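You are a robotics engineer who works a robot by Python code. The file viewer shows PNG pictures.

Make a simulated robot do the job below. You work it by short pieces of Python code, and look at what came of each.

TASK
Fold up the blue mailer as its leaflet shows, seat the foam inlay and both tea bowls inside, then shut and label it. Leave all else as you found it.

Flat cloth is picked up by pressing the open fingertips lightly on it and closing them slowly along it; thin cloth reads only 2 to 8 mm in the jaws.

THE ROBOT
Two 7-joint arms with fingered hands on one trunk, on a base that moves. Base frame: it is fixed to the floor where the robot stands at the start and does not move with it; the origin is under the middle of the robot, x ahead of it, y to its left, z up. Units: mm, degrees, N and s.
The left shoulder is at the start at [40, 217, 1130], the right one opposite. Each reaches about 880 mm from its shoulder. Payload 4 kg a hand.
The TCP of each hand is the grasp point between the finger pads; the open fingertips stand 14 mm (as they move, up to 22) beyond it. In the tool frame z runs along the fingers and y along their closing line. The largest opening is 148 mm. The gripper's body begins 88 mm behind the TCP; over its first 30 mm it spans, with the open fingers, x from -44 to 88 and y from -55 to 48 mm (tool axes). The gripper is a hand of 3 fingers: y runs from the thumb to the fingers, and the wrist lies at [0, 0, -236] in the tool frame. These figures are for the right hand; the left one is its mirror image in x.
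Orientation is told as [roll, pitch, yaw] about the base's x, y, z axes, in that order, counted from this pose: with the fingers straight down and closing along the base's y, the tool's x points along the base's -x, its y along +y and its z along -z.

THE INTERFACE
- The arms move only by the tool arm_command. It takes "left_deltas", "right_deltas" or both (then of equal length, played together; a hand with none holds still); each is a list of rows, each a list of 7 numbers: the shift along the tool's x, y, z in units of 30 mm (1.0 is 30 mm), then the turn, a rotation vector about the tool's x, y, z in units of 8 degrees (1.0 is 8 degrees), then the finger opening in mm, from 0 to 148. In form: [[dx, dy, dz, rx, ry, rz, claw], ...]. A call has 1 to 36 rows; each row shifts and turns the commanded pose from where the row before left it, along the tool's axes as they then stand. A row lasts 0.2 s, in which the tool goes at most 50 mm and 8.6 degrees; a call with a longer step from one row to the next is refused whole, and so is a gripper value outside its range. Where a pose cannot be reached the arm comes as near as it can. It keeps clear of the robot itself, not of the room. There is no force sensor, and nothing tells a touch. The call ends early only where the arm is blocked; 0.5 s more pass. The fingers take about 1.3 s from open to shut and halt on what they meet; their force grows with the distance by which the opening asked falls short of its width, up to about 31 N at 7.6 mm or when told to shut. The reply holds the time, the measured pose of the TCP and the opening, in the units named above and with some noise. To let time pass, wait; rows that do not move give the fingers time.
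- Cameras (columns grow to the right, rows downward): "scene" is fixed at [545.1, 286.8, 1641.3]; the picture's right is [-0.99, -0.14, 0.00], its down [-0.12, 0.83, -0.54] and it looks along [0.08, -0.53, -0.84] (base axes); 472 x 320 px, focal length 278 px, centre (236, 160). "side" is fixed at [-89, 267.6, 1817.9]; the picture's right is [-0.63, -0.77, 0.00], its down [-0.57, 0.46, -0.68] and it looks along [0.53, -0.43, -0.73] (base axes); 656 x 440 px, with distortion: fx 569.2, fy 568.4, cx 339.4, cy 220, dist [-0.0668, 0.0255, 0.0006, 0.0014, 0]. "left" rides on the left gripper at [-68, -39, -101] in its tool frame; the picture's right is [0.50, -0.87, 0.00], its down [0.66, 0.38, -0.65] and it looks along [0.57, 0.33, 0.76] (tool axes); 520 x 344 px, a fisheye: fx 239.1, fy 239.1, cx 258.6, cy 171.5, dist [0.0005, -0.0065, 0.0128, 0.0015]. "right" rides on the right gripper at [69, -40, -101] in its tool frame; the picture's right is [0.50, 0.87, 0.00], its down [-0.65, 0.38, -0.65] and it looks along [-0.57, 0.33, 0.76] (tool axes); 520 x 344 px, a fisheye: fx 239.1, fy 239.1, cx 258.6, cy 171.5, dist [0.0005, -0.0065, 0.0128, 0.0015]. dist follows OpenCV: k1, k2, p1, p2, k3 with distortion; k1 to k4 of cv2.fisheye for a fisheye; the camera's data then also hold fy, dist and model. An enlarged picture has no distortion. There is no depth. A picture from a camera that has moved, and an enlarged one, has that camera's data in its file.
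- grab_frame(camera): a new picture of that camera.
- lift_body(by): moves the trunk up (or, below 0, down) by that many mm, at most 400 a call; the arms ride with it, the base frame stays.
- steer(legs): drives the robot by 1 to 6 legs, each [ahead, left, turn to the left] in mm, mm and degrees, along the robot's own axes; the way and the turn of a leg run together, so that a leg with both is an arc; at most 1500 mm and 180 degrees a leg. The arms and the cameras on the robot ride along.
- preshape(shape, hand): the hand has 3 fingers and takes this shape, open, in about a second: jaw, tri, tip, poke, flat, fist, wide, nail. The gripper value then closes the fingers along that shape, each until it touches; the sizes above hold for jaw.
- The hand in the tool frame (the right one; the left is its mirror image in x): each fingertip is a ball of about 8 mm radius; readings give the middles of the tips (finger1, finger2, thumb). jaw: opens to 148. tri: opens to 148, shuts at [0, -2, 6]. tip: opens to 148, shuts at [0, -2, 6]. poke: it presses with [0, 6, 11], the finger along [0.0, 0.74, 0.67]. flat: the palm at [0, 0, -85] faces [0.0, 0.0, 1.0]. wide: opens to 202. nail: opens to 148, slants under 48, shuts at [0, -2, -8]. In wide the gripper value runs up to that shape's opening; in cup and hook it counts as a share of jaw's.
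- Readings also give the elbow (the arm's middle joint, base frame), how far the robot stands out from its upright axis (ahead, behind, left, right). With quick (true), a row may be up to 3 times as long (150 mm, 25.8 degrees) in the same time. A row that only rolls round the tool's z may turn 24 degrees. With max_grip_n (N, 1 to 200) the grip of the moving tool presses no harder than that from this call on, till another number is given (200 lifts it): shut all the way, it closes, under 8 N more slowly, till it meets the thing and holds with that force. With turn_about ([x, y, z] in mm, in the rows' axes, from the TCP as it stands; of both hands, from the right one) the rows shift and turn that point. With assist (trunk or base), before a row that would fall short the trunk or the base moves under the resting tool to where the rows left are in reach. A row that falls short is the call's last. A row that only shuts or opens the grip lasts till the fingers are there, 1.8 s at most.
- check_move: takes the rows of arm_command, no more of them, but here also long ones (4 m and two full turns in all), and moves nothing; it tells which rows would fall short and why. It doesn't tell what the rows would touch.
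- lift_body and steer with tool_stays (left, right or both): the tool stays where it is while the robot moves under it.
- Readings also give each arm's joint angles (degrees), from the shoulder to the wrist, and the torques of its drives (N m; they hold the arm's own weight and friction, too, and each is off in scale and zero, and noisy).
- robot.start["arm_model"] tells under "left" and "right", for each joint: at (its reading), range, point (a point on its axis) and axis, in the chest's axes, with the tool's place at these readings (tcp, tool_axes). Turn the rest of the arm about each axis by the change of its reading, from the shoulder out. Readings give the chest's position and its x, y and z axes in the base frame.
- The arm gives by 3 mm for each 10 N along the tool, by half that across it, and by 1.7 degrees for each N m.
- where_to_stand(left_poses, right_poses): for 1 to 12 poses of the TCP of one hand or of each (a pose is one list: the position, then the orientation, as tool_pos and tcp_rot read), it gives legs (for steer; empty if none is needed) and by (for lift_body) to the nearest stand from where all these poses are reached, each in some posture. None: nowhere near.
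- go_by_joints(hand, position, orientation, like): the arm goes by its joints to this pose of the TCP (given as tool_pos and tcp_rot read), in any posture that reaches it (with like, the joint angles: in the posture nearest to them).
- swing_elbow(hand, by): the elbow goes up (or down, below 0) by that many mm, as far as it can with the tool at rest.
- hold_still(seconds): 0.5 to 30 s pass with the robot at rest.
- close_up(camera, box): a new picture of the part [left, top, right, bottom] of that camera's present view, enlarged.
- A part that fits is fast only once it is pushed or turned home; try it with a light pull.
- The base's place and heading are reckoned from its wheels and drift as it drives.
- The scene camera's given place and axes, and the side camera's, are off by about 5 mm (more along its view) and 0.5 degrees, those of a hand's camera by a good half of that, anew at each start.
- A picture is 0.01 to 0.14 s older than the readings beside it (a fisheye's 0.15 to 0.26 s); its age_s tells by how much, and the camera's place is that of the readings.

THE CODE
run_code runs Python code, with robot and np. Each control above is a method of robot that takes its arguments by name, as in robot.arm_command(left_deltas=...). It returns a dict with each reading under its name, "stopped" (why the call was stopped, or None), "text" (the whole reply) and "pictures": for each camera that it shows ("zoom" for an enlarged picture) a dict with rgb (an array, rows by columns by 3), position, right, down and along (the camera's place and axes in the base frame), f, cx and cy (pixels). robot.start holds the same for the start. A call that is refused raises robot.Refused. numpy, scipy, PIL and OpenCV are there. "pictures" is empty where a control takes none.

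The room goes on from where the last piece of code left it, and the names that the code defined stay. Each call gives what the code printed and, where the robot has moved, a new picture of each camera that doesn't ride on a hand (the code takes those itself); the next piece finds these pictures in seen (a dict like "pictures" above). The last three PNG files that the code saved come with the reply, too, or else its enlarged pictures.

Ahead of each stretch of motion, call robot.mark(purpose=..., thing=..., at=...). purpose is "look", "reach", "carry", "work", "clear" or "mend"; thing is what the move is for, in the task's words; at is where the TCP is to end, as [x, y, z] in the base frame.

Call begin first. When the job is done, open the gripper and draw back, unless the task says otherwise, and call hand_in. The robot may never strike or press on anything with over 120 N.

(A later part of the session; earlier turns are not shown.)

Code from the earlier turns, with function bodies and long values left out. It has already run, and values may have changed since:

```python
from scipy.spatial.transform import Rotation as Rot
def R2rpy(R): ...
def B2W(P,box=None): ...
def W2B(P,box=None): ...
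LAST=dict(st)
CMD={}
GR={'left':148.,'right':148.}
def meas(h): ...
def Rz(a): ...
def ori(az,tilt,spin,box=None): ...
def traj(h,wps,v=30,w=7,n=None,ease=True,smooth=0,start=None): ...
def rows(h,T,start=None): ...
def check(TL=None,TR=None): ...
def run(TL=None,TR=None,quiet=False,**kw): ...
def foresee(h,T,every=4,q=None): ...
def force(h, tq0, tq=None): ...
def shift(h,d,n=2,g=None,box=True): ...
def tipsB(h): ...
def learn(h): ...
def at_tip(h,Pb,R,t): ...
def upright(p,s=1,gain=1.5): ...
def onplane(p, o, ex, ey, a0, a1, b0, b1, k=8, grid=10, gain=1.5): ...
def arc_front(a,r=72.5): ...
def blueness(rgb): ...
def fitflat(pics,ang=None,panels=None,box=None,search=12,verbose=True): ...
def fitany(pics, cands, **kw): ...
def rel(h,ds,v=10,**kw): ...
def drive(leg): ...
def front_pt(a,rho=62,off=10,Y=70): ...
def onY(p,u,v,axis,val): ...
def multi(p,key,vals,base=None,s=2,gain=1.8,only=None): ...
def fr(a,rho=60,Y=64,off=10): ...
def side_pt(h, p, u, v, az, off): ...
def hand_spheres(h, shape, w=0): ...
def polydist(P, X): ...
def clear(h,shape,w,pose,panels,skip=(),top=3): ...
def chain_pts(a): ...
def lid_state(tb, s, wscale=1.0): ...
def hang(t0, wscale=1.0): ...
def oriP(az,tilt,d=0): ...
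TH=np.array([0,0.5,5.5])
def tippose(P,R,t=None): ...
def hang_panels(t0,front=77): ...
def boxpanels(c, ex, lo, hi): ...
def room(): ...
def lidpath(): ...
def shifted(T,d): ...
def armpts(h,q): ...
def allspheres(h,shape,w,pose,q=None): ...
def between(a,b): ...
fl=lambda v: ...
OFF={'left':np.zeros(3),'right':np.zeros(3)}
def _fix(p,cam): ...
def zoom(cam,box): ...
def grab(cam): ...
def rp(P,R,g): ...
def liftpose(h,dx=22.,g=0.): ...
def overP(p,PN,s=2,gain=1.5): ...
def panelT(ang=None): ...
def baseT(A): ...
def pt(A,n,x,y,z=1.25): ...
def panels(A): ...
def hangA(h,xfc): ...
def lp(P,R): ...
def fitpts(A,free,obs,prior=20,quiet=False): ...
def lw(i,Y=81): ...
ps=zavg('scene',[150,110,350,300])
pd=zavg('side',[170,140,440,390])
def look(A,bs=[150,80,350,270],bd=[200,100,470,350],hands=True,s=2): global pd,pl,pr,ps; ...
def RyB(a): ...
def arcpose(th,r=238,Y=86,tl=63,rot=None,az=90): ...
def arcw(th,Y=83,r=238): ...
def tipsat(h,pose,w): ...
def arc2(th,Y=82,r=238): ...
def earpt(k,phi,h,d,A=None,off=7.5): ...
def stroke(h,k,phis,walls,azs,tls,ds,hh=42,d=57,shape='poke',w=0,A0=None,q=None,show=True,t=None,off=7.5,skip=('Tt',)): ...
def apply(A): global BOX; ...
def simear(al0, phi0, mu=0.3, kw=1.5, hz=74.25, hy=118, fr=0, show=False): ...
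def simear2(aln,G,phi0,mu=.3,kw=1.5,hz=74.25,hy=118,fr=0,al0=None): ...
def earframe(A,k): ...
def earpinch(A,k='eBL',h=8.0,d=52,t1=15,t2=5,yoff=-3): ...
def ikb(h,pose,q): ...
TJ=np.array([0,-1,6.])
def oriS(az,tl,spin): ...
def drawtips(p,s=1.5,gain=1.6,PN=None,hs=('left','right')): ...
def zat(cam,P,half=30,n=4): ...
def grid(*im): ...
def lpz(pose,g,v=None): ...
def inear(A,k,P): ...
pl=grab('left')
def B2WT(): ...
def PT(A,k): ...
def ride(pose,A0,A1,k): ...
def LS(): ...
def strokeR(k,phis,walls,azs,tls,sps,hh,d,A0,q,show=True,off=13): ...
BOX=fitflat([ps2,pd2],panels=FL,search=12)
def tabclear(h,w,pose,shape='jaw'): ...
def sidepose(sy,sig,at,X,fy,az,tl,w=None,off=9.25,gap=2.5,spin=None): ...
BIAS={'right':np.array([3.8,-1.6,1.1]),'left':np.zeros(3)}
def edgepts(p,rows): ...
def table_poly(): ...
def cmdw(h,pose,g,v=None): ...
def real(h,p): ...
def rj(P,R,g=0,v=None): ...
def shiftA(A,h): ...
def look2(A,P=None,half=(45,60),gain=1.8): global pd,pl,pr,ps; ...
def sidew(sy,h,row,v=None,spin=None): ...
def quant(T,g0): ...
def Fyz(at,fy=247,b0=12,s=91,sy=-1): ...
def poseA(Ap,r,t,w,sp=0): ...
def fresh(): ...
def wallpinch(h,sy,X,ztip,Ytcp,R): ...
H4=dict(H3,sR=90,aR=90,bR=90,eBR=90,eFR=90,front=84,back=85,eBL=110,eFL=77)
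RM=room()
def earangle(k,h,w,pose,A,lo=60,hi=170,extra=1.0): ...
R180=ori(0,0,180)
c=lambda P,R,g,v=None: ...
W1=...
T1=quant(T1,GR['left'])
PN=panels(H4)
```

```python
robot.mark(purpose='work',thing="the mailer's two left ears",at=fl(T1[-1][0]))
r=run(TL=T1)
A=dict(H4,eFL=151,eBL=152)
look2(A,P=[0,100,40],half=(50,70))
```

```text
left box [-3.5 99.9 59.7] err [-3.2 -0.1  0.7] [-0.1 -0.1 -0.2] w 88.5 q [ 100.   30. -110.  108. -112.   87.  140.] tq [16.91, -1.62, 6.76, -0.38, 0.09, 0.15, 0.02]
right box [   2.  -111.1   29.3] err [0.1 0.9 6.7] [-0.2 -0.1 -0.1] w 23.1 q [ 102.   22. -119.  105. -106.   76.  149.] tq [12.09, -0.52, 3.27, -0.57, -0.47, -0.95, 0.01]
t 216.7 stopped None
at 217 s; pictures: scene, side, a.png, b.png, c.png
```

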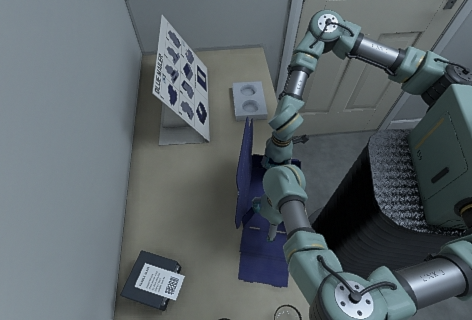

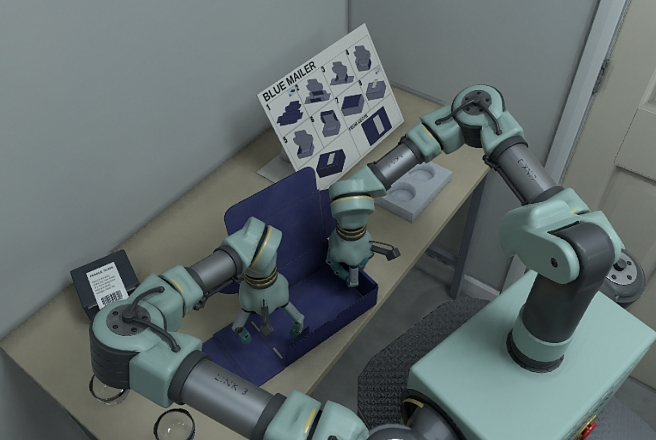

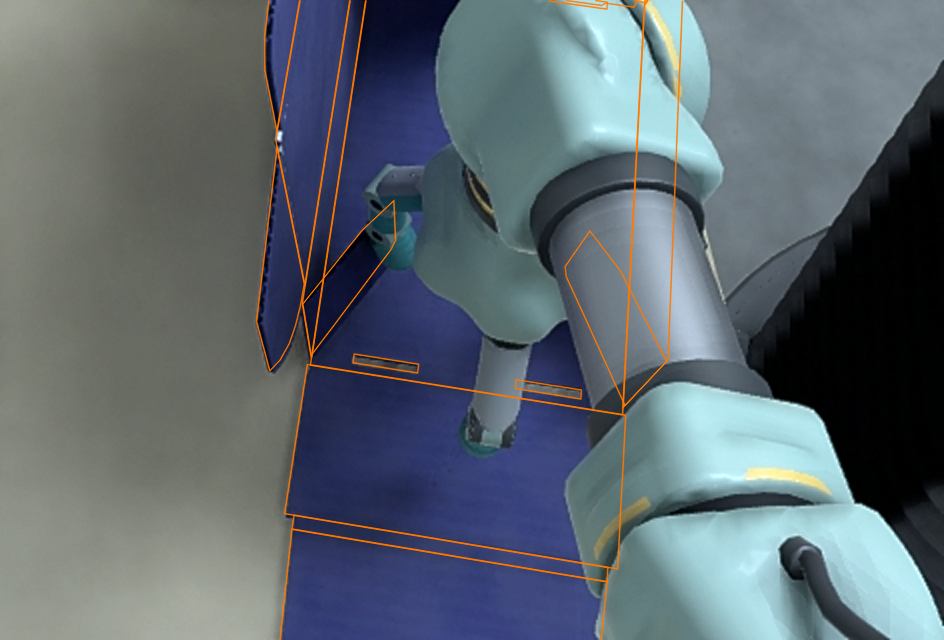

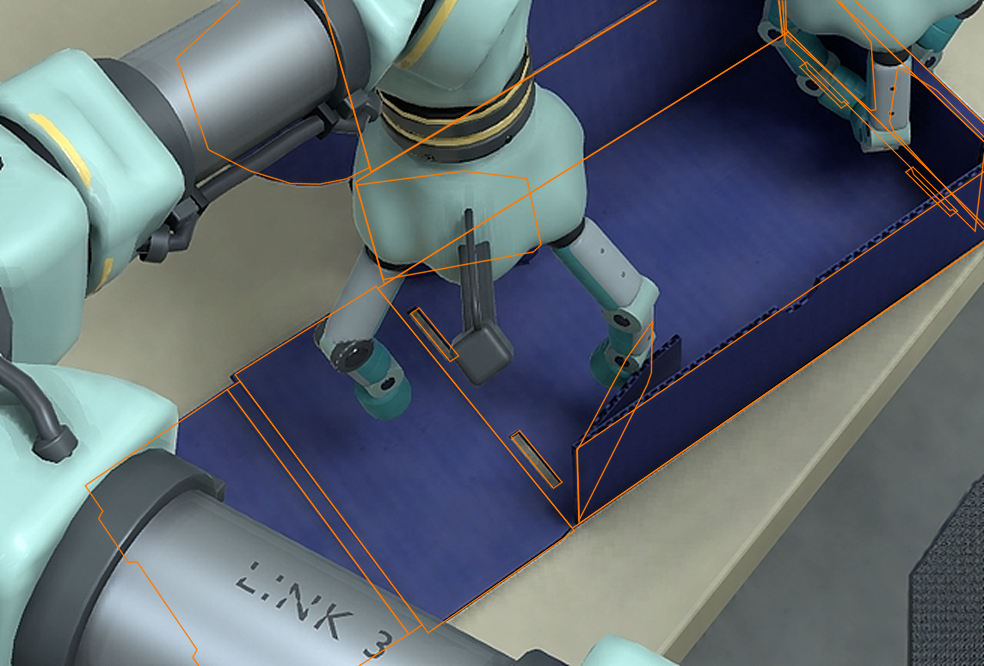

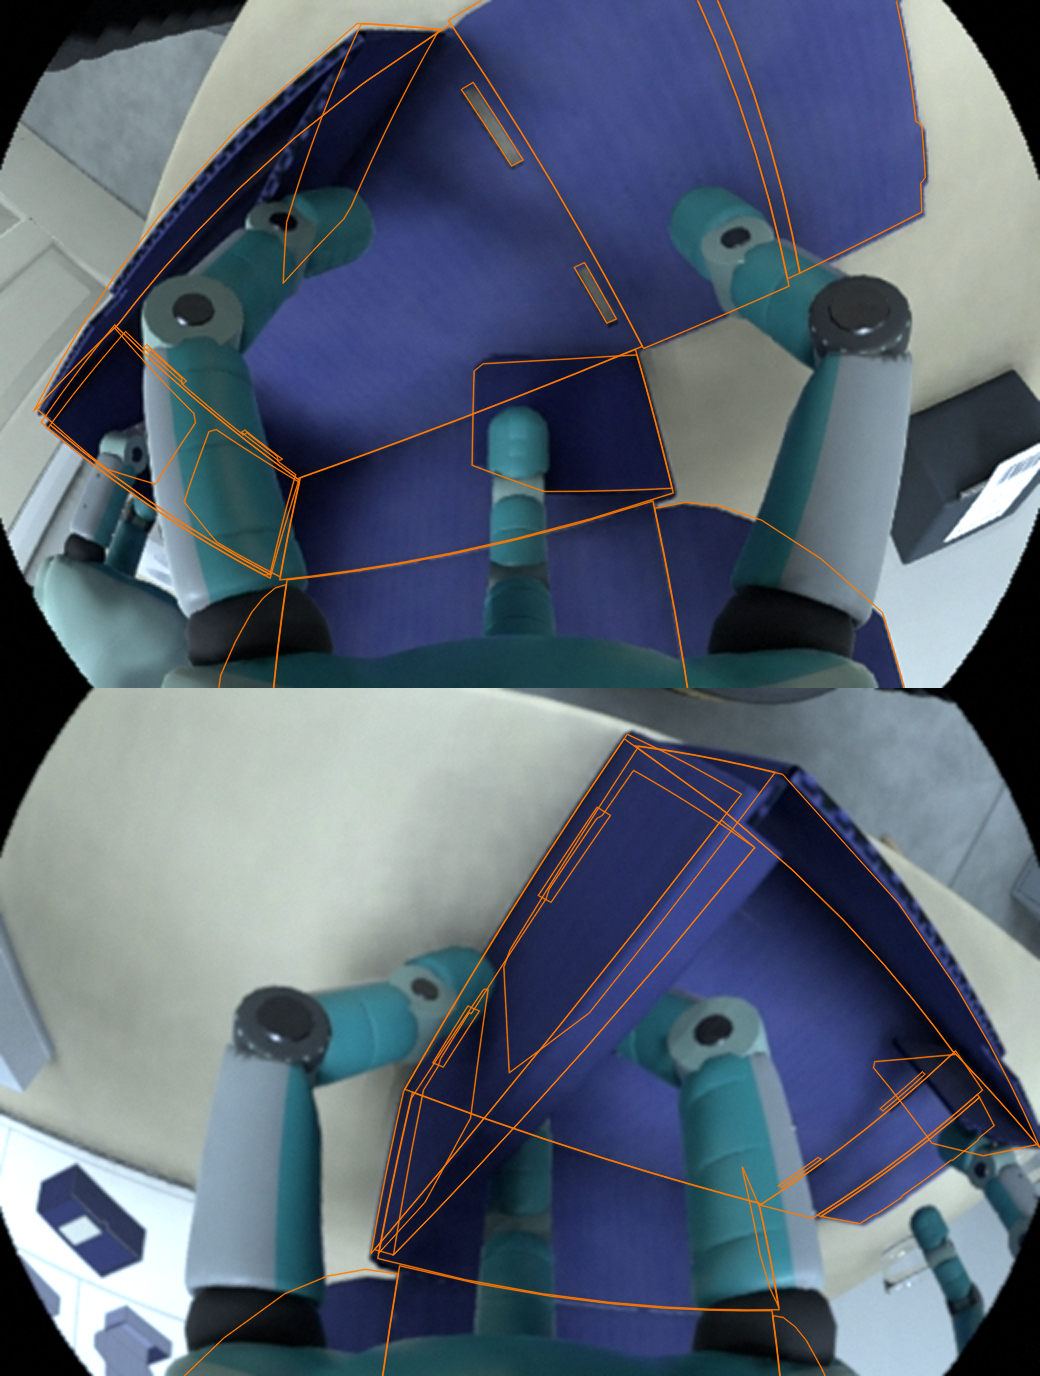

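```python
OFF['left']=np.array([-1.5,0,1.])
def rolled(A,th,dx=0,dy=0):
    t=np.radians(th); return dict(A,roll=th,x=dx,y=dy-119.25*(1-np.cos(t)),z=119.25*np.sin(t))
H5=dict(H4,eFL=88,eBL=83)
tgt=W2B([520,-200,802]); print(tgt)
dx,dy=tgt[0],tgt[1]
p0,R0=CMD['right']; p0=p0+[0,0,5.0]
def rpose(s_roll,s_move,extra=2.):
    A1=rolled(H5,8*s_roll,dx*s_move,dy*s_move)
    p,R=ride((p0,R0),H5,A1,'base'); tip=p+R@[0,0,6]
    R=Rot.from_rotvec(Rz(BOX[2])@[np.radians(extra*s_roll),0,0]).as_matrix()@R
    return (tip-R@[0,0,6],R,0.),A1
sm=lambda x: (lambda t: t*t*(3-2*t))(np.clip(x,0,1))
N=19
TR=[];AA=[]
for i in range(1,N+1):
    ps_,A1=rpose(sm((i-5)/7),sm((i-6)/9)); 
    if i<=5: ps_=(CMD['right'][0]+[0,0,min(i,4)*1.25],R0,0.)
    TR.append(ps_);AA.append(A1)
cn=lambda P,R,g,v=None: cmdw('left',tippose(np.array(P)+[dx,dy,0],R,TJ),g,v)
R62=ori(90,62,180)
W=[c([-2,130,63],R180,88,18),c([-2,165,85],R180,85,26),c([5,200,118],ori(90,12,180),60,30),cn([-10,305,105],ori(90,40,180),20,22),cn([0,305,60],ori(90,58,180),0,16),cn([0,298,34],R62,0,12)]
TL=quant(traj('left',W,w=6,smooth=.7,n=N),GR['left'])
for i,((p,R,g),A1) in enumerate(zip(TL,AA)):
    PN=panels(A1 if i>2 else dict(A1,eFL=165,eBL=160)); PN.update(RM)
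    print(i,W2B(p).round(0),round(g),clear('left','jaw',g,(real('left',p),R),PN))
print(check(TL,TR)); foresee('left',TL); foresee('right',TR)
```

```text
[ 46.2 -88.9   0. ]
0 [ -0. 106.  60.] 88 [(11.7, 'Ad', 'eBL'), (13.3, 'Bd', 'eFL'), (21.2, 'Am', 'lid')]
1 [ -0. 117.  61.] 88 [(15.9, 'Ad', 'eBL'), (16.4, 'Bd', 'eFL'), (21.4, 'Am', 'lid')]
2 [ -0. 134.  66.] 88 [(21.4, 'Bd', 'eFL'), (22.0, 'Am', 'lid'), (22.3, 'Am', 'dL')]
3 [ -0. 153.  77.] 88 [(-1.4, 'At', 'eBL'), (2.3, 'Bt', 'eFL'), (23.1, 'Am', 'dL')]
4 [  1. 171.  90.] 81 [(21.1, 'At', 'eBL'), (24.2, 'Bt', 'eFL'), (24.8, 'Am', 'dL')]
5 [  4. 187. 104.] 70 [(25.6, 'Am', 'dL'), (44.2, 'At', 'eBL'), (47.3, 'Bt', 'eFL')]
6 [  8. 199. 114.] 59 [(30.0, 'Am', 'dL'), (63.7, 'At', 'eBL'), (67.6, 'Bt', 'eFL')]
7 [ 13. 204. 115.] 51 [(44.0, 'Am', 'dL'), (69.5, 'Tt', 'bL'), (78.0, 'At', 'eBL')]
8 [ 19. 208. 114.] 44 [(54.9, 'Tt', 'bL'), (65.0, 'Am', 'dL'), (79.9, 'At', 'aL')]
9 [ 25. 211. 112.] 36 [(41.9, 'Tt', 'bL'), (77.6, 'At', 'aL'), (81.3, 'At', 'sL')]
10 [ 31. 215. 111.] 29 [(36.3, 'Tt', 'bL'), (83.0, 'At', 'aL'), (86.5, 'Tt', 'table')]
11 [ 36. 218. 108.] 21 [(38.4, 'Tt', 'bL'), (84.2, 'Tt', 'table'), (91.7, 'Tm', 'bowl1_0')]
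12 [ 40. 220.  98.] 15 [(39.3, 'Tt', 'bL'), (75.4, 'Tt', 'table'), (81.2, 'cam', 'bowl1_0')]
13 [ 43. 220.  84.] 9 [(35.2, 'Bt', 'bL'), (57.7, 'cam', 'bowl1_0'), (57.7, 'cam', 'bowl1_2')]
14 [ 46. 220.  70.] 0 [(31.8, 'At', 'bL'), (34.7, 'cam', 'bowl1_0'), (34.7, 'cam', 'bowl1_2')]
15 [ 48. 219.  58.] 0 [(16.7, 'cam', 'bowl1_0'), (16.7, 'cam', 'bowl1_2'), (22.2, 'cam', 'bowl1_1')]
16 [ 48. 217.  48.] 0 [(4.1, 'cam', 'bowl1_0'), (4.1, 'cam', 'bowl1_2'), (10.8, 'cam', 'bowl1_1')]
17 [ 48. 215.  40.] 0 [(-3.3, 'cam', 'bowl1_0'), (-3.3, 'cam', 'bowl1_2'), (4.5, 'cam', 'bowl1_1')]
18 [ 48. 214.  37.] 0 [(-5.1, 'cam', 'bowl1_0'), (-5.1, 'cam', 'bowl1_2'), (2.7, 'cam', 'bowl1_1')]
every row is in reach
left fingertips at the last pose, as now bent (base frame): [[479.0, 86.0, 861.0], [569.0, 84.0, 861.0], [525.0, 122.0, 791.0]]
right fingertips at the last pose, as now bent (base frame): [[515.0, -310.0, 833.0], [525.0, -311.0, 833.0], [520.0, -330.0, 826.0]]
0 [  99.   30. -110.  107. -112.   87.  139.] 0.1 [ 377.  245. 1175.]
4 [ 104.   41. -111.  109. -108.   88.  128.] 0.0 [ 338.  304. 1191.]
8 [  99.   55. -103.  101.  -91.   80.  107.] 0.0 [ 283.  366. 1161.]
12 [ 85.  59. -95.  87. -70.  76.  83.] 0.0 [ 266.  380. 1111.]
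16 [ 70.  56. -89.  73. -54.  78.  61.] 0.0 [ 269.  368. 1054.]
18 [ 68.  55. -89.  71. -52.  78.  58.] 0.0 [ 271.  363. 1045.]
0 [ 101.   22. -119.  104. -106.   75.  149.] 0.2 [ 396. -461. 1184.]
4 [ 101.   22. -119.  104. -106.   75.  149.] 0.0 [ 395. -461. 1187.]
8 [ 100.   29. -118.  104. -104.   71.  143.] 0.0 [ 379. -505. 1176.]
12 [  99.   37. -117.   99.  -99.   69.  129.] 0.0 [ 355. -550. 1168.]
16 [  99.   38. -118.   97.  -98.   69.  126.] 0.0 [ 352. -555. 1167.]
18 [  99.   38. -118.   97.  -98.   69.  126.] 0.0 [ 352. -555. 1167.]
at 217 s; pictures: scene, side
```

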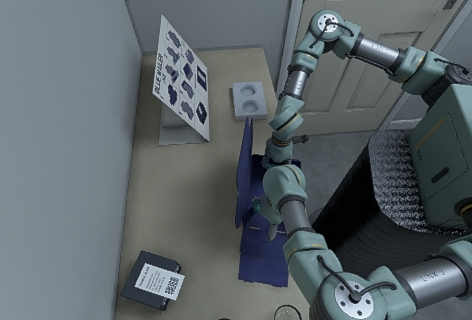

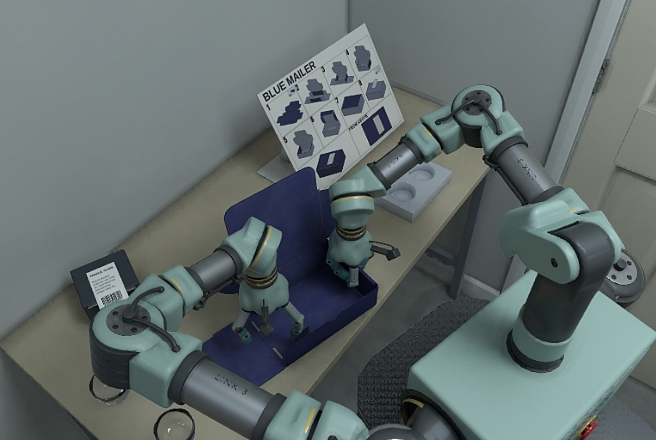

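```python
tgt=W2B([524,-204,802]); dx,dy=tgt[0],tgt[1]
N=18
TR=[];AA=[]
for i in range(1,N+1):
    ps_,A1=rpose(sm((i-5)/7),sm((i-5.5)/9.5)); 
    if i<=5: ps_=(CMD['right'][0]+[0,0,min(i,4)*1.25],R0,0.)
    TR.append(ps_);AA.append(A1)
R62=ori(90,60,205)
W=[c([-2,130,62],R180,88,18),c([-2,166,80],R180,85,26),c([5,198,116],ori(90,12,184),60,30),cn([-10,300,108],ori(90,40,195),20,22),cn([0,302,65],ori(90,56,203),0,16),cn([0,297,38],R62,0,12)]
TL=quant(traj('left',W,w=6.5,smooth=.7,n=N),GR['left'])
for i,((p,R,g),A1) in enumerate(zip(TL,AA)):
    PN=panels(A1 if i>2 else dict(A1,eFL=165,eBL=160)); PN.update(RM)
    print(i,W2B(p).round(0),round(g),clear('left','jaw',g,(real('left',p),R),PN))
print(check(TL,TR)); 
print(np.abs(np.array(rows('left',TL))).max(0),np.abs(np.array(rows('right',TR))).max(0))
q=foresee('left',TL,every=0); X,r_,tg=allspheres('left','jaw',0,TL[-1][:2],q); print(X[-8:].round(0))
```

```text
0 [ -0. 106.  59.] 88 [(11.7, 'Ad', 'eBL'), (13.3, 'Bd', 'eFL'), (21.2, 'Am', 'lid')]
1 [ -0. 118.  60.] 88 [(16.0, 'Ad', 'eBL'), (16.4, 'Bd', 'eFL'), (21.4, 'Am', 'lid')]
2 [ -0. 137.  65.] 88 [(21.8, 'Bd', 'eFL'), (21.9, 'Am', 'lid'), (22.0, 'Am', 'dL')]
3 [ -0. 157.  75.] 88 [(2.5, 'Ad', 'eBL'), (5.3, 'Bd', 'eFL'), (22.8, 'Am', 'dL')]
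4 [  2. 175.  89.] 78 [(24.0, 'Am', 'dL'), (25.9, 'At', 'eBL'), (27.7, 'Bt', 'eFL')]
5 [  5. 190. 106.] 66 [(24.2, 'Am', 'dL'), (50.6, 'At', 'eBL'), (51.1, 'Bt', 'eFL')]
6 [ 10. 199. 114.] 56 [(32.9, 'Am', 'dL'), (69.3, 'At', 'eBL'), (69.7, 'Bt', 'eFL')]
7 [ 17. 202. 114.] 48 [(49.4, 'Am', 'dL'), (67.9, 'Tt', 'bL'), (83.0, 'Bt', 'eFL')]
8 [ 24. 204. 114.] 40 [(54.7, 'Tt', 'bL'), (73.0, 'Am', 'dL'), (79.5, 'At', 'aL')]
9 [ 31. 207. 113.] 32 [(42.9, 'Tt', 'bL'), (78.8, 'At', 'aL'), (82.8, 'At', 'sL')]
10 [ 38. 209. 112.] 24 [(37.0, 'Tt', 'bL'), (84.0, 'Bt', 'aL'), (88.5, 'Tt', 'table')]
11 [ 43. 211. 105.] 17 [(34.0, 'Tt', 'bL'), (82.7, 'Tt', 'table'), (88.7, 'Tm', 'bowl1_0')]
12 [ 47. 212.  91.] 10 [(31.7, 'Tt', 'bL'), (70.7, 'Tt', 'table'), (81.2, 'Tp', 'bowl1_0')]
13 [ 50. 213.  77.] 4 [(29.0, 'Bt', 'bL'), (58.7, 'Tt', 'table'), (66.4, 'body', 'bowl0_0')]
14 [ 52. 213.  64.] 0 [(25.8, 'Bt', 'bL'), (47.5, 'Tm', 'table'), (49.3, 'body', 'bowl0_0')]
15 [ 52. 211.  53.] 0 [(22.6, 'Bt', 'bL'), (34.8, 'Tm', 'table'), (38.1, 'body', 'bowl0_0')]
16 [ 52. 210.  45.] 0 [(22.4, 'Bt', 'bL'), (25.7, 'Tm', 'table'), (30.0, 'cam', 'bowl1_0')]
17 [ 52. 209.  41.] 0 [(21.4, 'Tm', 'table'), (23.0, 'Bt', 'bL'), (25.8, 'cam', 'bowl1_0')]
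every row is in reach
left fingertips at the last pose, as now bent (base frame): [[499.0, 72.0, 879.0], [581.0, 89.0, 846.0], [507.0, 117.0, 800.0]]
right fingertips at the last pose, as now bent (base frame): [[519.0, -314.0, 833.0], [529.0, -315.0, 833.0], [524.0, -334.0, 826.0]]
[ 0.2  0.7  0.6  0.7  0.2  0.3 88. ] [0.3 0.5 0.1 0.3 0.  0.  0. ]
[[ 275.  362. 1050.]
 [ 312.  353. 1037.]
 [ 349.  345. 1025.]
 [ 386.  336. 1012.]
 [ 422.  328.  999.]
 [ 459.  319.  986.]
 [ 496.  310.  973.]
 [ 533.  302.  961.]]
at 217 s; pictures: scene, side
```

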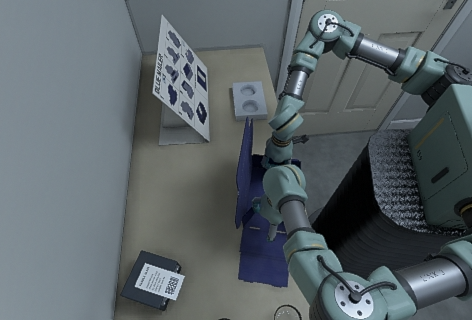

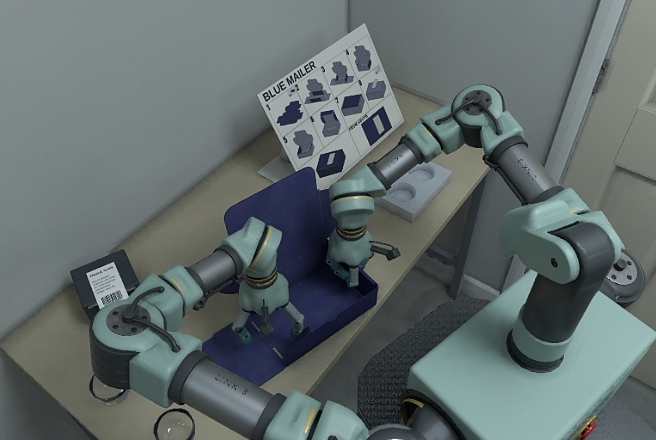

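```python
robot.mark(purpose='reach',thing="the outer edge of the mailer's left side wall",at=fl(TL[-1][0]))
r=run(TL=TL,TR=TR)
Aroll=AA[-1]
cB=B2W([dx,dy,0]); BOX=[float(cB[0]),float(cB[1]),BOX[2]]; RM=room()
Aroll=rolled(H5,8)
look2(Aroll,P=[0,60,40],half=(75,110))
```

```text
left box [ 51.6 209.   42.9] err [-0.6  0.1  2.1] [-0.   0.   0.1] w 0.0 q [ 69.  55. -88.  74. -55.  76.  87.] tq [16.1, 3.14, 6.69, 0.63, 0.72, 0.42, 0.06]
right box [  53.  -205.3   30.9] err [0.9 3.7 2.6] [-0.  -0.1  0.3] w 22.1 q [  99.   38. -117.   97.  -99.   70.  125.] tq [15.3, 0.89, 4.3, -0.57, -0.42, 0.2, 0.01]
t 221.7 stopped None
at 222 s; pictures: scene, side, a.png, b.png, c.png
```

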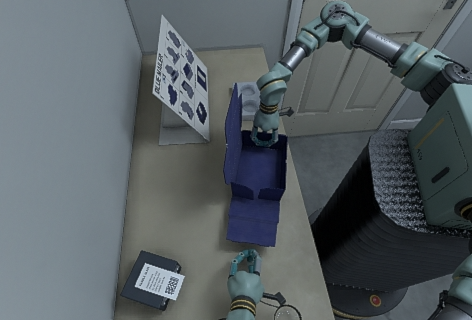

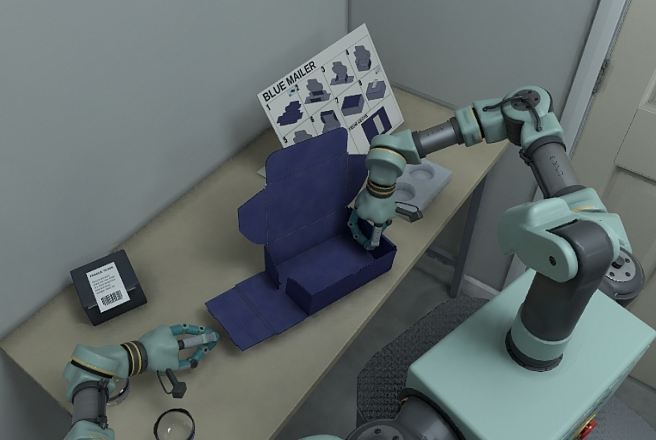

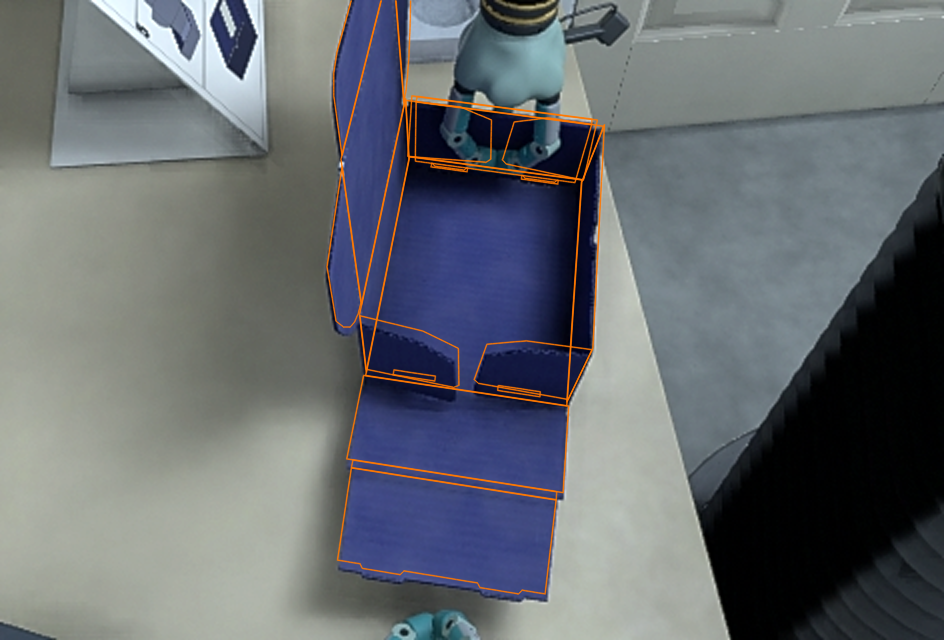

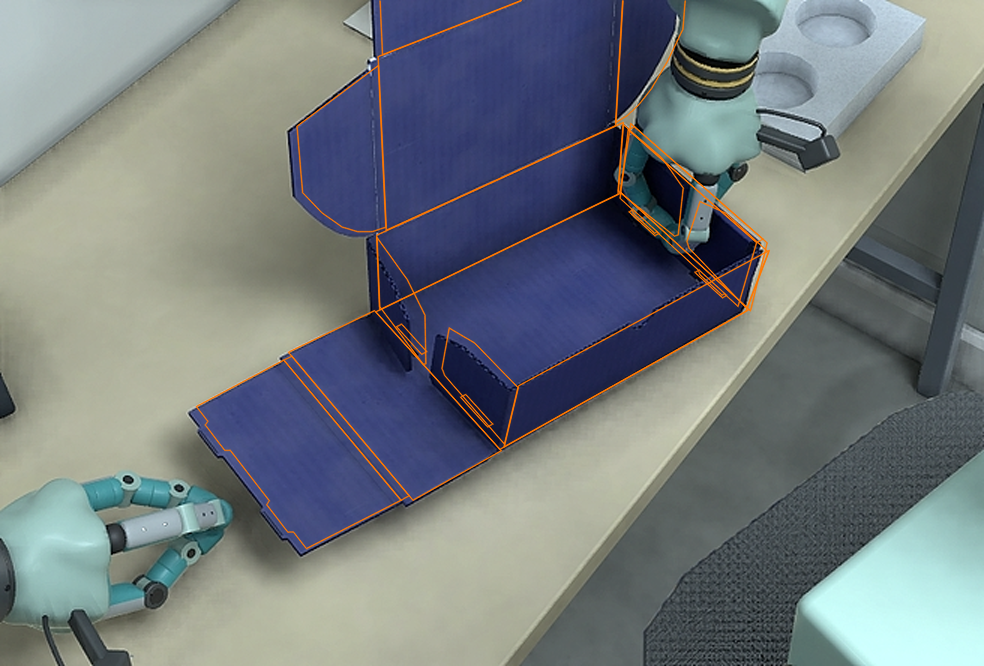

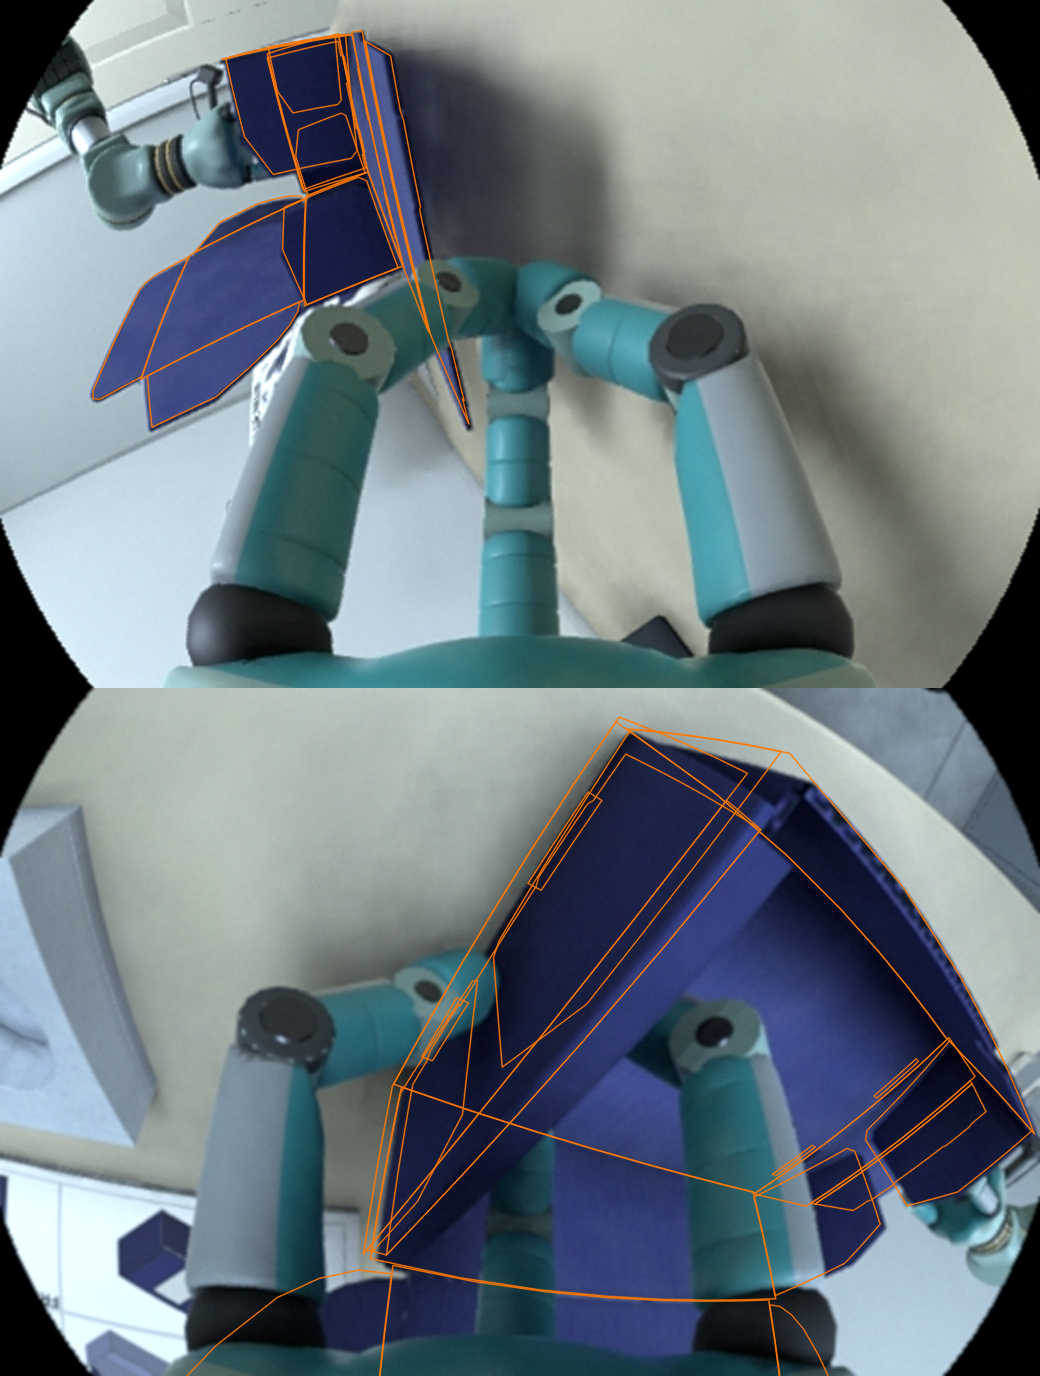

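```python
obs=[(('bL',70.5,268.5),(pd,190/1.5,411/1.5)),(('bL',-70.5,268.5),(pd,300/1.5,556/1.5)),(('sL',-78,191),(pd,405/1.5,505/1.5)),(('sL',78,191),(pd,281/1.5,357/1.5)),
(('front',-149,114.5),(pd,514/1.5,391/1.5)),(('bL',70.5,268.5),(ps,338/2,568/2)),(('bL',-70.5,268.5),(ps,547/2,600/2)),(('sL',-78,191),(ps,564/2,499/2)),(('bL',70.5,268.5),(pl,468/2,428/2)),
(('dL',269,170.5),(pd,289/1.5,131/1.5)),(('dL',214,170.5),(pd,293/1.5,198/1.5)),(('dL',269,170.5),(pl,151/2,430/2)),(('front',-149,114.5),(pl,226/2,58/2)),(('back',149,114.5),(pd,369/1.5,238/1.5))]
A=fitpts(Aroll,['x','y','z','roll','yaw','sL','back'],obs)
print(pt(A,'bL',0,268.5,0),pt(A,'base',0,-119,0))
print(ps['rgb'].shape,pd['rgb'].shape)
```

```text
{'x': 0.4, 'y': 4.8, 'z': 14.6, 'roll': 8.3, 'yaw': 0.5, 'sL': 0.7, 'back': 84.8} res mm [0.8 1.9 1.6 0.3 0.9 0.1 0.1 0.5 1.6 0.3 1.4 0.9 2.  1.6]
[ -2.1 270.2  55.3] [   1.5 -112.9   -2.7]
(320, 472, 3) (444, 656, 3)
at 222 s; pictures: none, as the robot has not moved
```

```python
cB=B2W([0.4,6.0,0]); BOX=[float(cB[0]),float(cB[1]),BOX[2]+.5]; RM=room(); print(BOX)
H5.update(eFL=86,eBL=80)
OFF['left']=np.array([-0.6,0,2.]); 
def restang(pose,mode,w=0):
    C,r_,tg=hand_spheres('left','jaw',w); X=W2B(pose[0]+C@pose[1].T)
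    for a in np.arange(40,0,-.25):
        A_=dict(H5,sL=a) if mode=='flat' else rolled(H5,a/2.5)
        P=panels(A_)['bL']; d=polydist(P,X)-r_-1.25-1
        if d.min()<0: i=d.argmin(); return (a if mode=='flat' else a/2.5),tg[i],pt(A_,'bL',0,268.5).round(0)
for tip,tl,sp in [((0,251,30),62,200),((0,251,27),63,200),((0,253,30),62,200),((0,249,27),63,195),((0,251,27),64,205)]:
    pose=tippose(tip,ori(90,tl,sp),TJ)
    print(tip,tl,sp,restang(pose,'roll'),restang(pose,'flat'),clear('left','jaw',0,pose,RM))
for Y,w,tl in [(-80,120,4),(-82,116,4),(-85,110,4)]:
    R=ori(90,tl,0); pose=(B2W([0,Y,18]),R); PN=panels(H5); PN.pop('base')
    print(Y,w,clear('right','jaw',w,pose,PN,top=4),tipsat('right',pose,w))
print(W2B(CMD['right'][0]),W2B(meas('right')[0]),tipsB('right'))
```

```text
[524.4837340916386, -198.0061697280798, -0.30000000000000004]
(0, 251, 30) 62 200 (np.float64(11.1), 'Bm', array([  0., 261.,  76.])) (np.float64(24.25), 'Bm', array([  0., 255.,  63.])) [(10.2, 'Tm', 'table'), (32.8, 'cam', 'bowl1_0'), (32.8, 'cam', 'bowl1_1')]
(0, 251, 27) 63 200 (np.float64(10.5), 'Bm', array([  0., 262.,  72.])) (np.float64(23.5), 'Bm', array([  0., 256.,  61.])) [(6.1, 'Tm', 'table'), (29.2, 'wrist', 'bowl0_0'), (29.2, 'wrist', 'bowl0_1')]
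(0, 253, 30) 62 200 (np.float64(10.5), 'Bm', array([  0., 262.,  72.])) (np.float64(23.25), 'Bd', array([  0., 256.,  61.])) [(10.2, 'Tm', 'table'), (31.0, 'cam', 'bowl1_0'), (31.0, 'cam', 'bowl1_1')]
(0, 249, 27) 63 195 (np.float64(10.8), 'Bm', array([  0., 261.,  74.])) (np.float64(23.75), 'Bm', array([  0., 256.,  62.])) [(5.2, 'Tm', 'table'), (26.8, 'cam', 'bowl1_0'), (26.8, 'cam', 'bowl1_1')]
(0, 251, 27) 64 205 (np.float64(10.5), 'Bm', array([  0., 262.,  72.])) (np.float64(23.5), 'Bm', array([  0., 256.,  61.])) [(6.3, 'Tm', 'table'), (25.7, 'wrist', 'bowl0_0'), (25.7, 'wrist', 'bowl0_1')]
-80 120 [(1.6, 'At', 'table'), (5.9, 'Tp', 'aR'), (5.9, 'Tp', 'sR'), (8.6, 'Bd', 'back')] {'Tt': array([  -0., -148.,   17.]), 'At': array([-59., -47.,  10.]), 'Bt': array([ 59., -47.,  10.]), 'cam': array([ -52., -102.,  140.])}
-82 116 [(1.7, 'At', 'table'), (7.1, 'Tp', 'aR'), (7.1, 'Tp', 'sR'), (10.1, 'Bd', 'back')] {'Tt': array([  -0., -148.,   17.]), 'At': array([-57., -49.,  10.]), 'Bt': array([ 57., -49.,  10.]), 'cam': array([ -52., -104.,  140.])}
-85 110 [(1.8, 'At', 'table'), (9.0, 'Tp', 'aR'), (9.0, 'Tp', 'sR'), (12.4, 'Bm', 'back')] {'Tt': array([   0., -148.,   16.]), 'At': array([-55., -54.,  10.]), 'Bt': array([ 55., -54.,  10.]), 'cam': array([ -52., -107.,  140.])}
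[   0.4 -122.2   28.3] [   1.2 -118.5   30.9] [[  -3.  -111.7   31.7]
 [   6.4 -112.5   31.6]
 [   1.2 -130.4   26. ]]
at 222 s; pictures: none, as the robot has not moved
```

```python
pR0=CMD['right']
def rollhand(pose,dth):
    piv=B2W([0,-119.25,0]); Q=Rot.from_rotvec(Rz(BOX[2])@[np.radians(dth),0,0]).as_matrix(); return piv+Q@(pose[0]-piv),Q@pose[1]
cl=lambda P,R,g=0,v=None: cmdw('left',tippose(P,R,TJ),g,v)
TL=traj('left',[cl([0,275,30.5],ori(90,62,202),0,10),cl([0,250.5,30],ori(90,62,200),0,9)],smooth=.6)
n=len(TL); pc=(pR0[0]+[0,2.,0.5],pR0[1])
TR=[rollhand((pR0[0]+(pc[0]-pR0[0])*sm(i/4),pR0[1]),3.8*sm(i/4))+(0.,) for i in range(1,n+1)]
for i,(p,R,g) in enumerate(TL):
    PN=panels(rolled(H5,8.3+3.8*sm((i+1)/4))); PN.update(RM); print(i,W2B(p).round(0),clear('left','jaw',0,(real('left',p),R),PN))
print(check(TL,TR))
robot.mark(purpose='reach',thing="the outer edge of the mailer's left side wall",at=fl(TL[-1][0]))
r=run(TL,TR)
look2(rolled(H5,12),P=[0,100,40],half=(75,110))
```

```text
0 [  4. 293.  39.] [(19.0, 'Bd', 'bL'), (20.5, 'Tm', 'table'), (24.6, 'cam', 'bowl1_0')]
1 [  2. 287.  36.] [(16.5, 'Tm', 'table'), (20.6, 'cam', 'bowl1_0'), (20.6, 'cam', 'bowl1_1')]
2 [  1. 280.  33.] [(12.1, 'Tm', 'table'), (18.2, 'cam', 'bowl1_0'), (18.2, 'cam', 'bowl1_1')]
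3 [  1. 272.  32.] [(10.8, 'Tm', 'table'), (18.5, 'Bm', 'bL'), (21.5, 'cam', 'bowl1_0')]
4 [  1. 264.  32.] [(10.5, 'Tm', 'table'), (11.5, 'Bm', 'bL'), (26.8, 'cam', 'bowl1_0')]
5 [  1. 258.  32.] [(6.6, 'Bm', 'bL'), (10.3, 'Tm', 'table'), (31.1, 'cam', 'bowl1_0')]
6 [  1. 255.  32.] [(4.5, 'Bm', 'bL'), (10.2, 'Tm', 'table'), (33.2, 'cam', 'bowl1_0')]
every row is in reach
left fingertips at the last pose, as now bent (base frame): [[522.0, 51.0, 838.0], [532.0, 52.0, 835.0], [524.0, 55.0, 829.0]]
right fingertips at the last pose, as now bent (base frame): [[519.0, -313.0, 833.0], [529.0, -314.0, 833.0], [524.0, -332.0, 825.0]]
left box [ -0.5 254.9  32.3] err [-1.5 -0.4  0.7] [-0.   0.  -0.1] w 0.0 q [ 66.  53. -86.  78. -53.  69.  86.] tq [16.31, 3.63, 7.07, 1.21, 0.65, 0.47, -0.03]
right box [   1.3 -120.4   31.8] err [1.  1.7 3.1] [-0.3  0.1  0.2] w 22.1 q [  98.   41. -115.   97.  -96.   69.  122.] tq [15.55, 0.36, 5.89, 0.67, 0.3, 0.05, -0.01]
t 223.4 stopped None
at 223 s; pictures: scene, side, a.png, b.png, c.png
```

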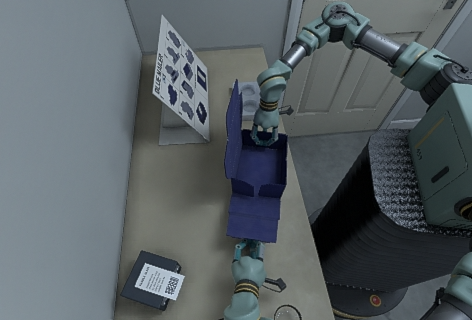

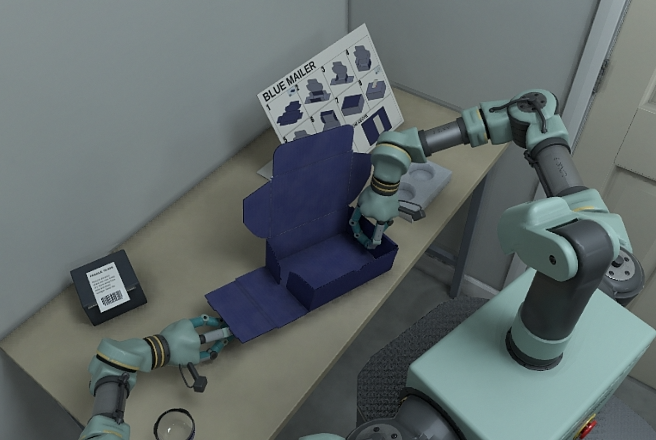

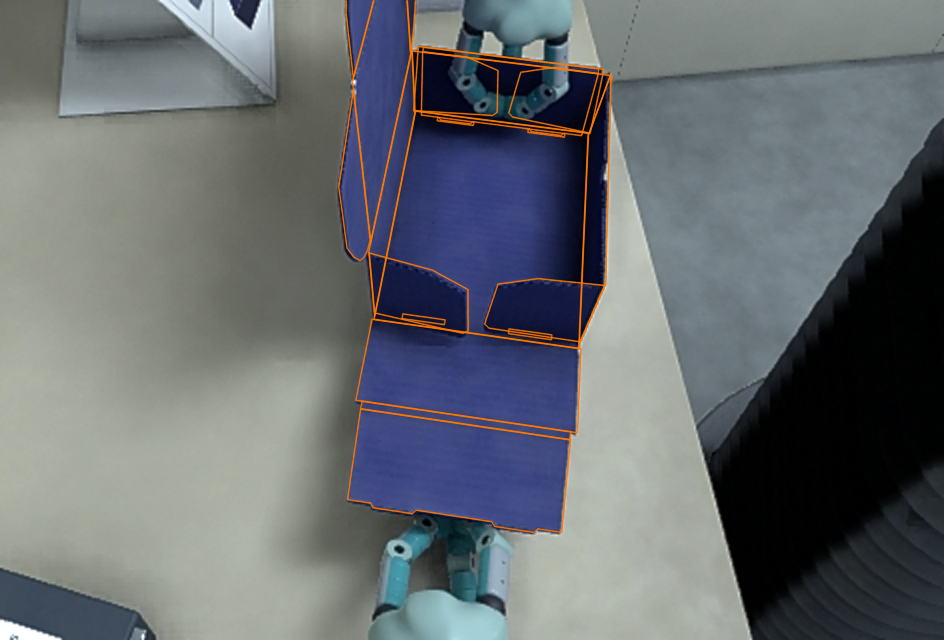

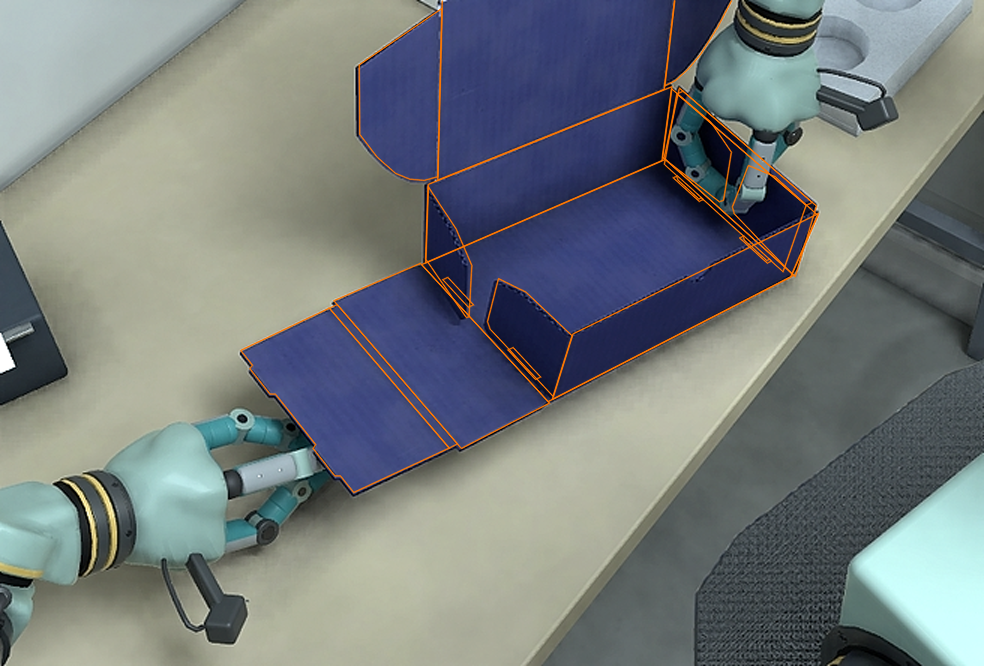

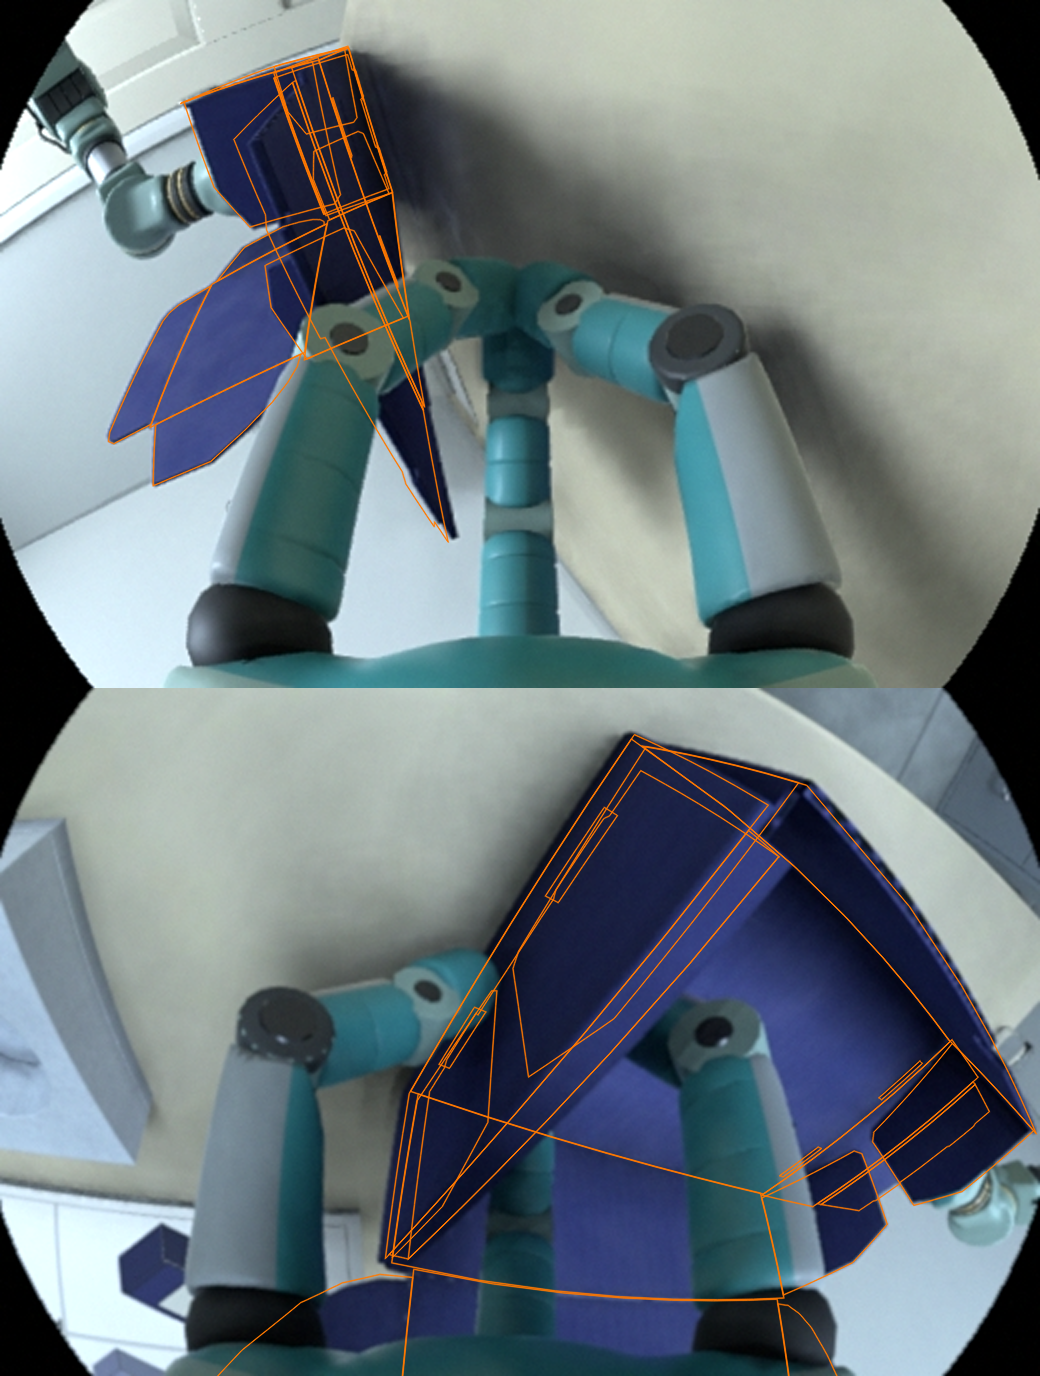

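```python
BIAS['right']=np.array([2.5,-3.,1.8]); OFF['right']=np.array([.5,0,1.5])
def rp(Y,z,lean,th,g,v=None):
    pose=(B2W([0,Y,z]),ori(90,lean,0)); return cmdw('right',ride(pose,H5,rolled(H5,th),'base'),g,v)
W=[rp(-108,31,-1,11.3,45,10),rp(-97,30,1,11,80,10),rp(-86,26,4,11,112,8),rp(-85,19,4,9,112,8),rp(-85,18.5,4,0,112,6),rp(-85,6,4,0,112,6)]
TR=quant(traj('right',W,w=3.5,smooth=.5),0.)
for i,(p,R,g) in enumerate(TR):
    PN=panels(rolled(H5,11 if i<7 else 0)); PN.pop('base')
    print(i,W2B(p).round(0),round(g),R2rpy(R).round(0) if hasattr(R2rpy(R),'round') else R2rpy(R),clear('right','jaw',g,(real('right',p),R),PN))
print(check(None,TR))
```

```text
0 [   1. -121.   29.] 7 [14.  0. -1.] [(-4.5, 'Bt', 'bR'), (-3.1, 'Tt', 'sR'), (-1.5, 'Bt', 'eBR')]
1 [   1. -120.   31.] 23 [13.  0. -1.] [(1.3, 'Bt', 'bR'), (3.0, 'Tt', 'sR'), (4.3, 'Bt', 'eBR')]
2 [   2. -117.   33.] 45 [12.  0. -0.] [(9.8, 'Bt', 'bR'), (10.5, 'Tt', 'sR'), (12.1, 'Tt', 'table')]
3 [   2. -111.   34.] 66 [11.  0. -0.] [(11.6, 'Tt', 'table'), (15.2, 'Tt', 'sR'), (19.3, 'Tt', 'eBR')]
4 [   2. -104.   34.] 87 [ 9.  0. -0.] [(11.0, 'Tt', 'table'), (16.2, 'Bm', 'lid'), (16.3, 'Bm', 'back')]
5 [  2. -96.  32.] 108 [ 7. -0. -0.] [(9.8, 'Tt', 'table'), (13.6, 'Bm', 'back'), (14.4, 'Am', 'front')]
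6 [  2. -92.  27.] 112 [ 5.  0. -0.] [(6.2, 'Tt', 'table'), (10.2, 'Tp', 'aR'), (10.2, 'Tp', 'sR')]
7 [  2. -90.  23.] 112 [ 3.  0. -0.] [(5.8, 'Tt', 'table'), (12.5, 'Bd', 'back'), (12.8, 'Ad', 'front')]
8 [  2. -89.  21.] 112 [-1.  0. -0.] [(6.0, 'At', 'table'), (12.1, 'Bd', 'back'), (12.4, 'Ad', 'front')]
9 [  2. -88.  18.] 112 [-4.  0. -0.] [(1.7, 'At', 'table'), (9.1, 'Tp', 'aR'), (9.1, 'Tp', 'sR')]
10 [  2. -88.  13.] 112 [-4.  0. -0.] [(-3.9, 'At', 'table'), (5.5, 'Tp', 'aR'), (5.5, 'Tp', 'sR')]
11 [  2. -88.   8.] 112 [-4.  0. -0.] [(-8.2, 'At', 'table'), (3.6, 'Tp', 'aR'), (3.6, 'Tp', 'sR')]
12 [  2. -88.   6.] 112 [-4.  0. -0.] [(-10.2, 'At', 'table'), (1.9, 'Tp', 'aR'), (1.9, 'Tp', 'sR')]
every row is in reach
right fingertips at the last pose, as now bent (base frame): [[521.0, -279.0, 809.0], [531.0, -279.0, 809.0], [526.0, -300.0, 807.0]]
at 223 s; pictures: scene, side
```

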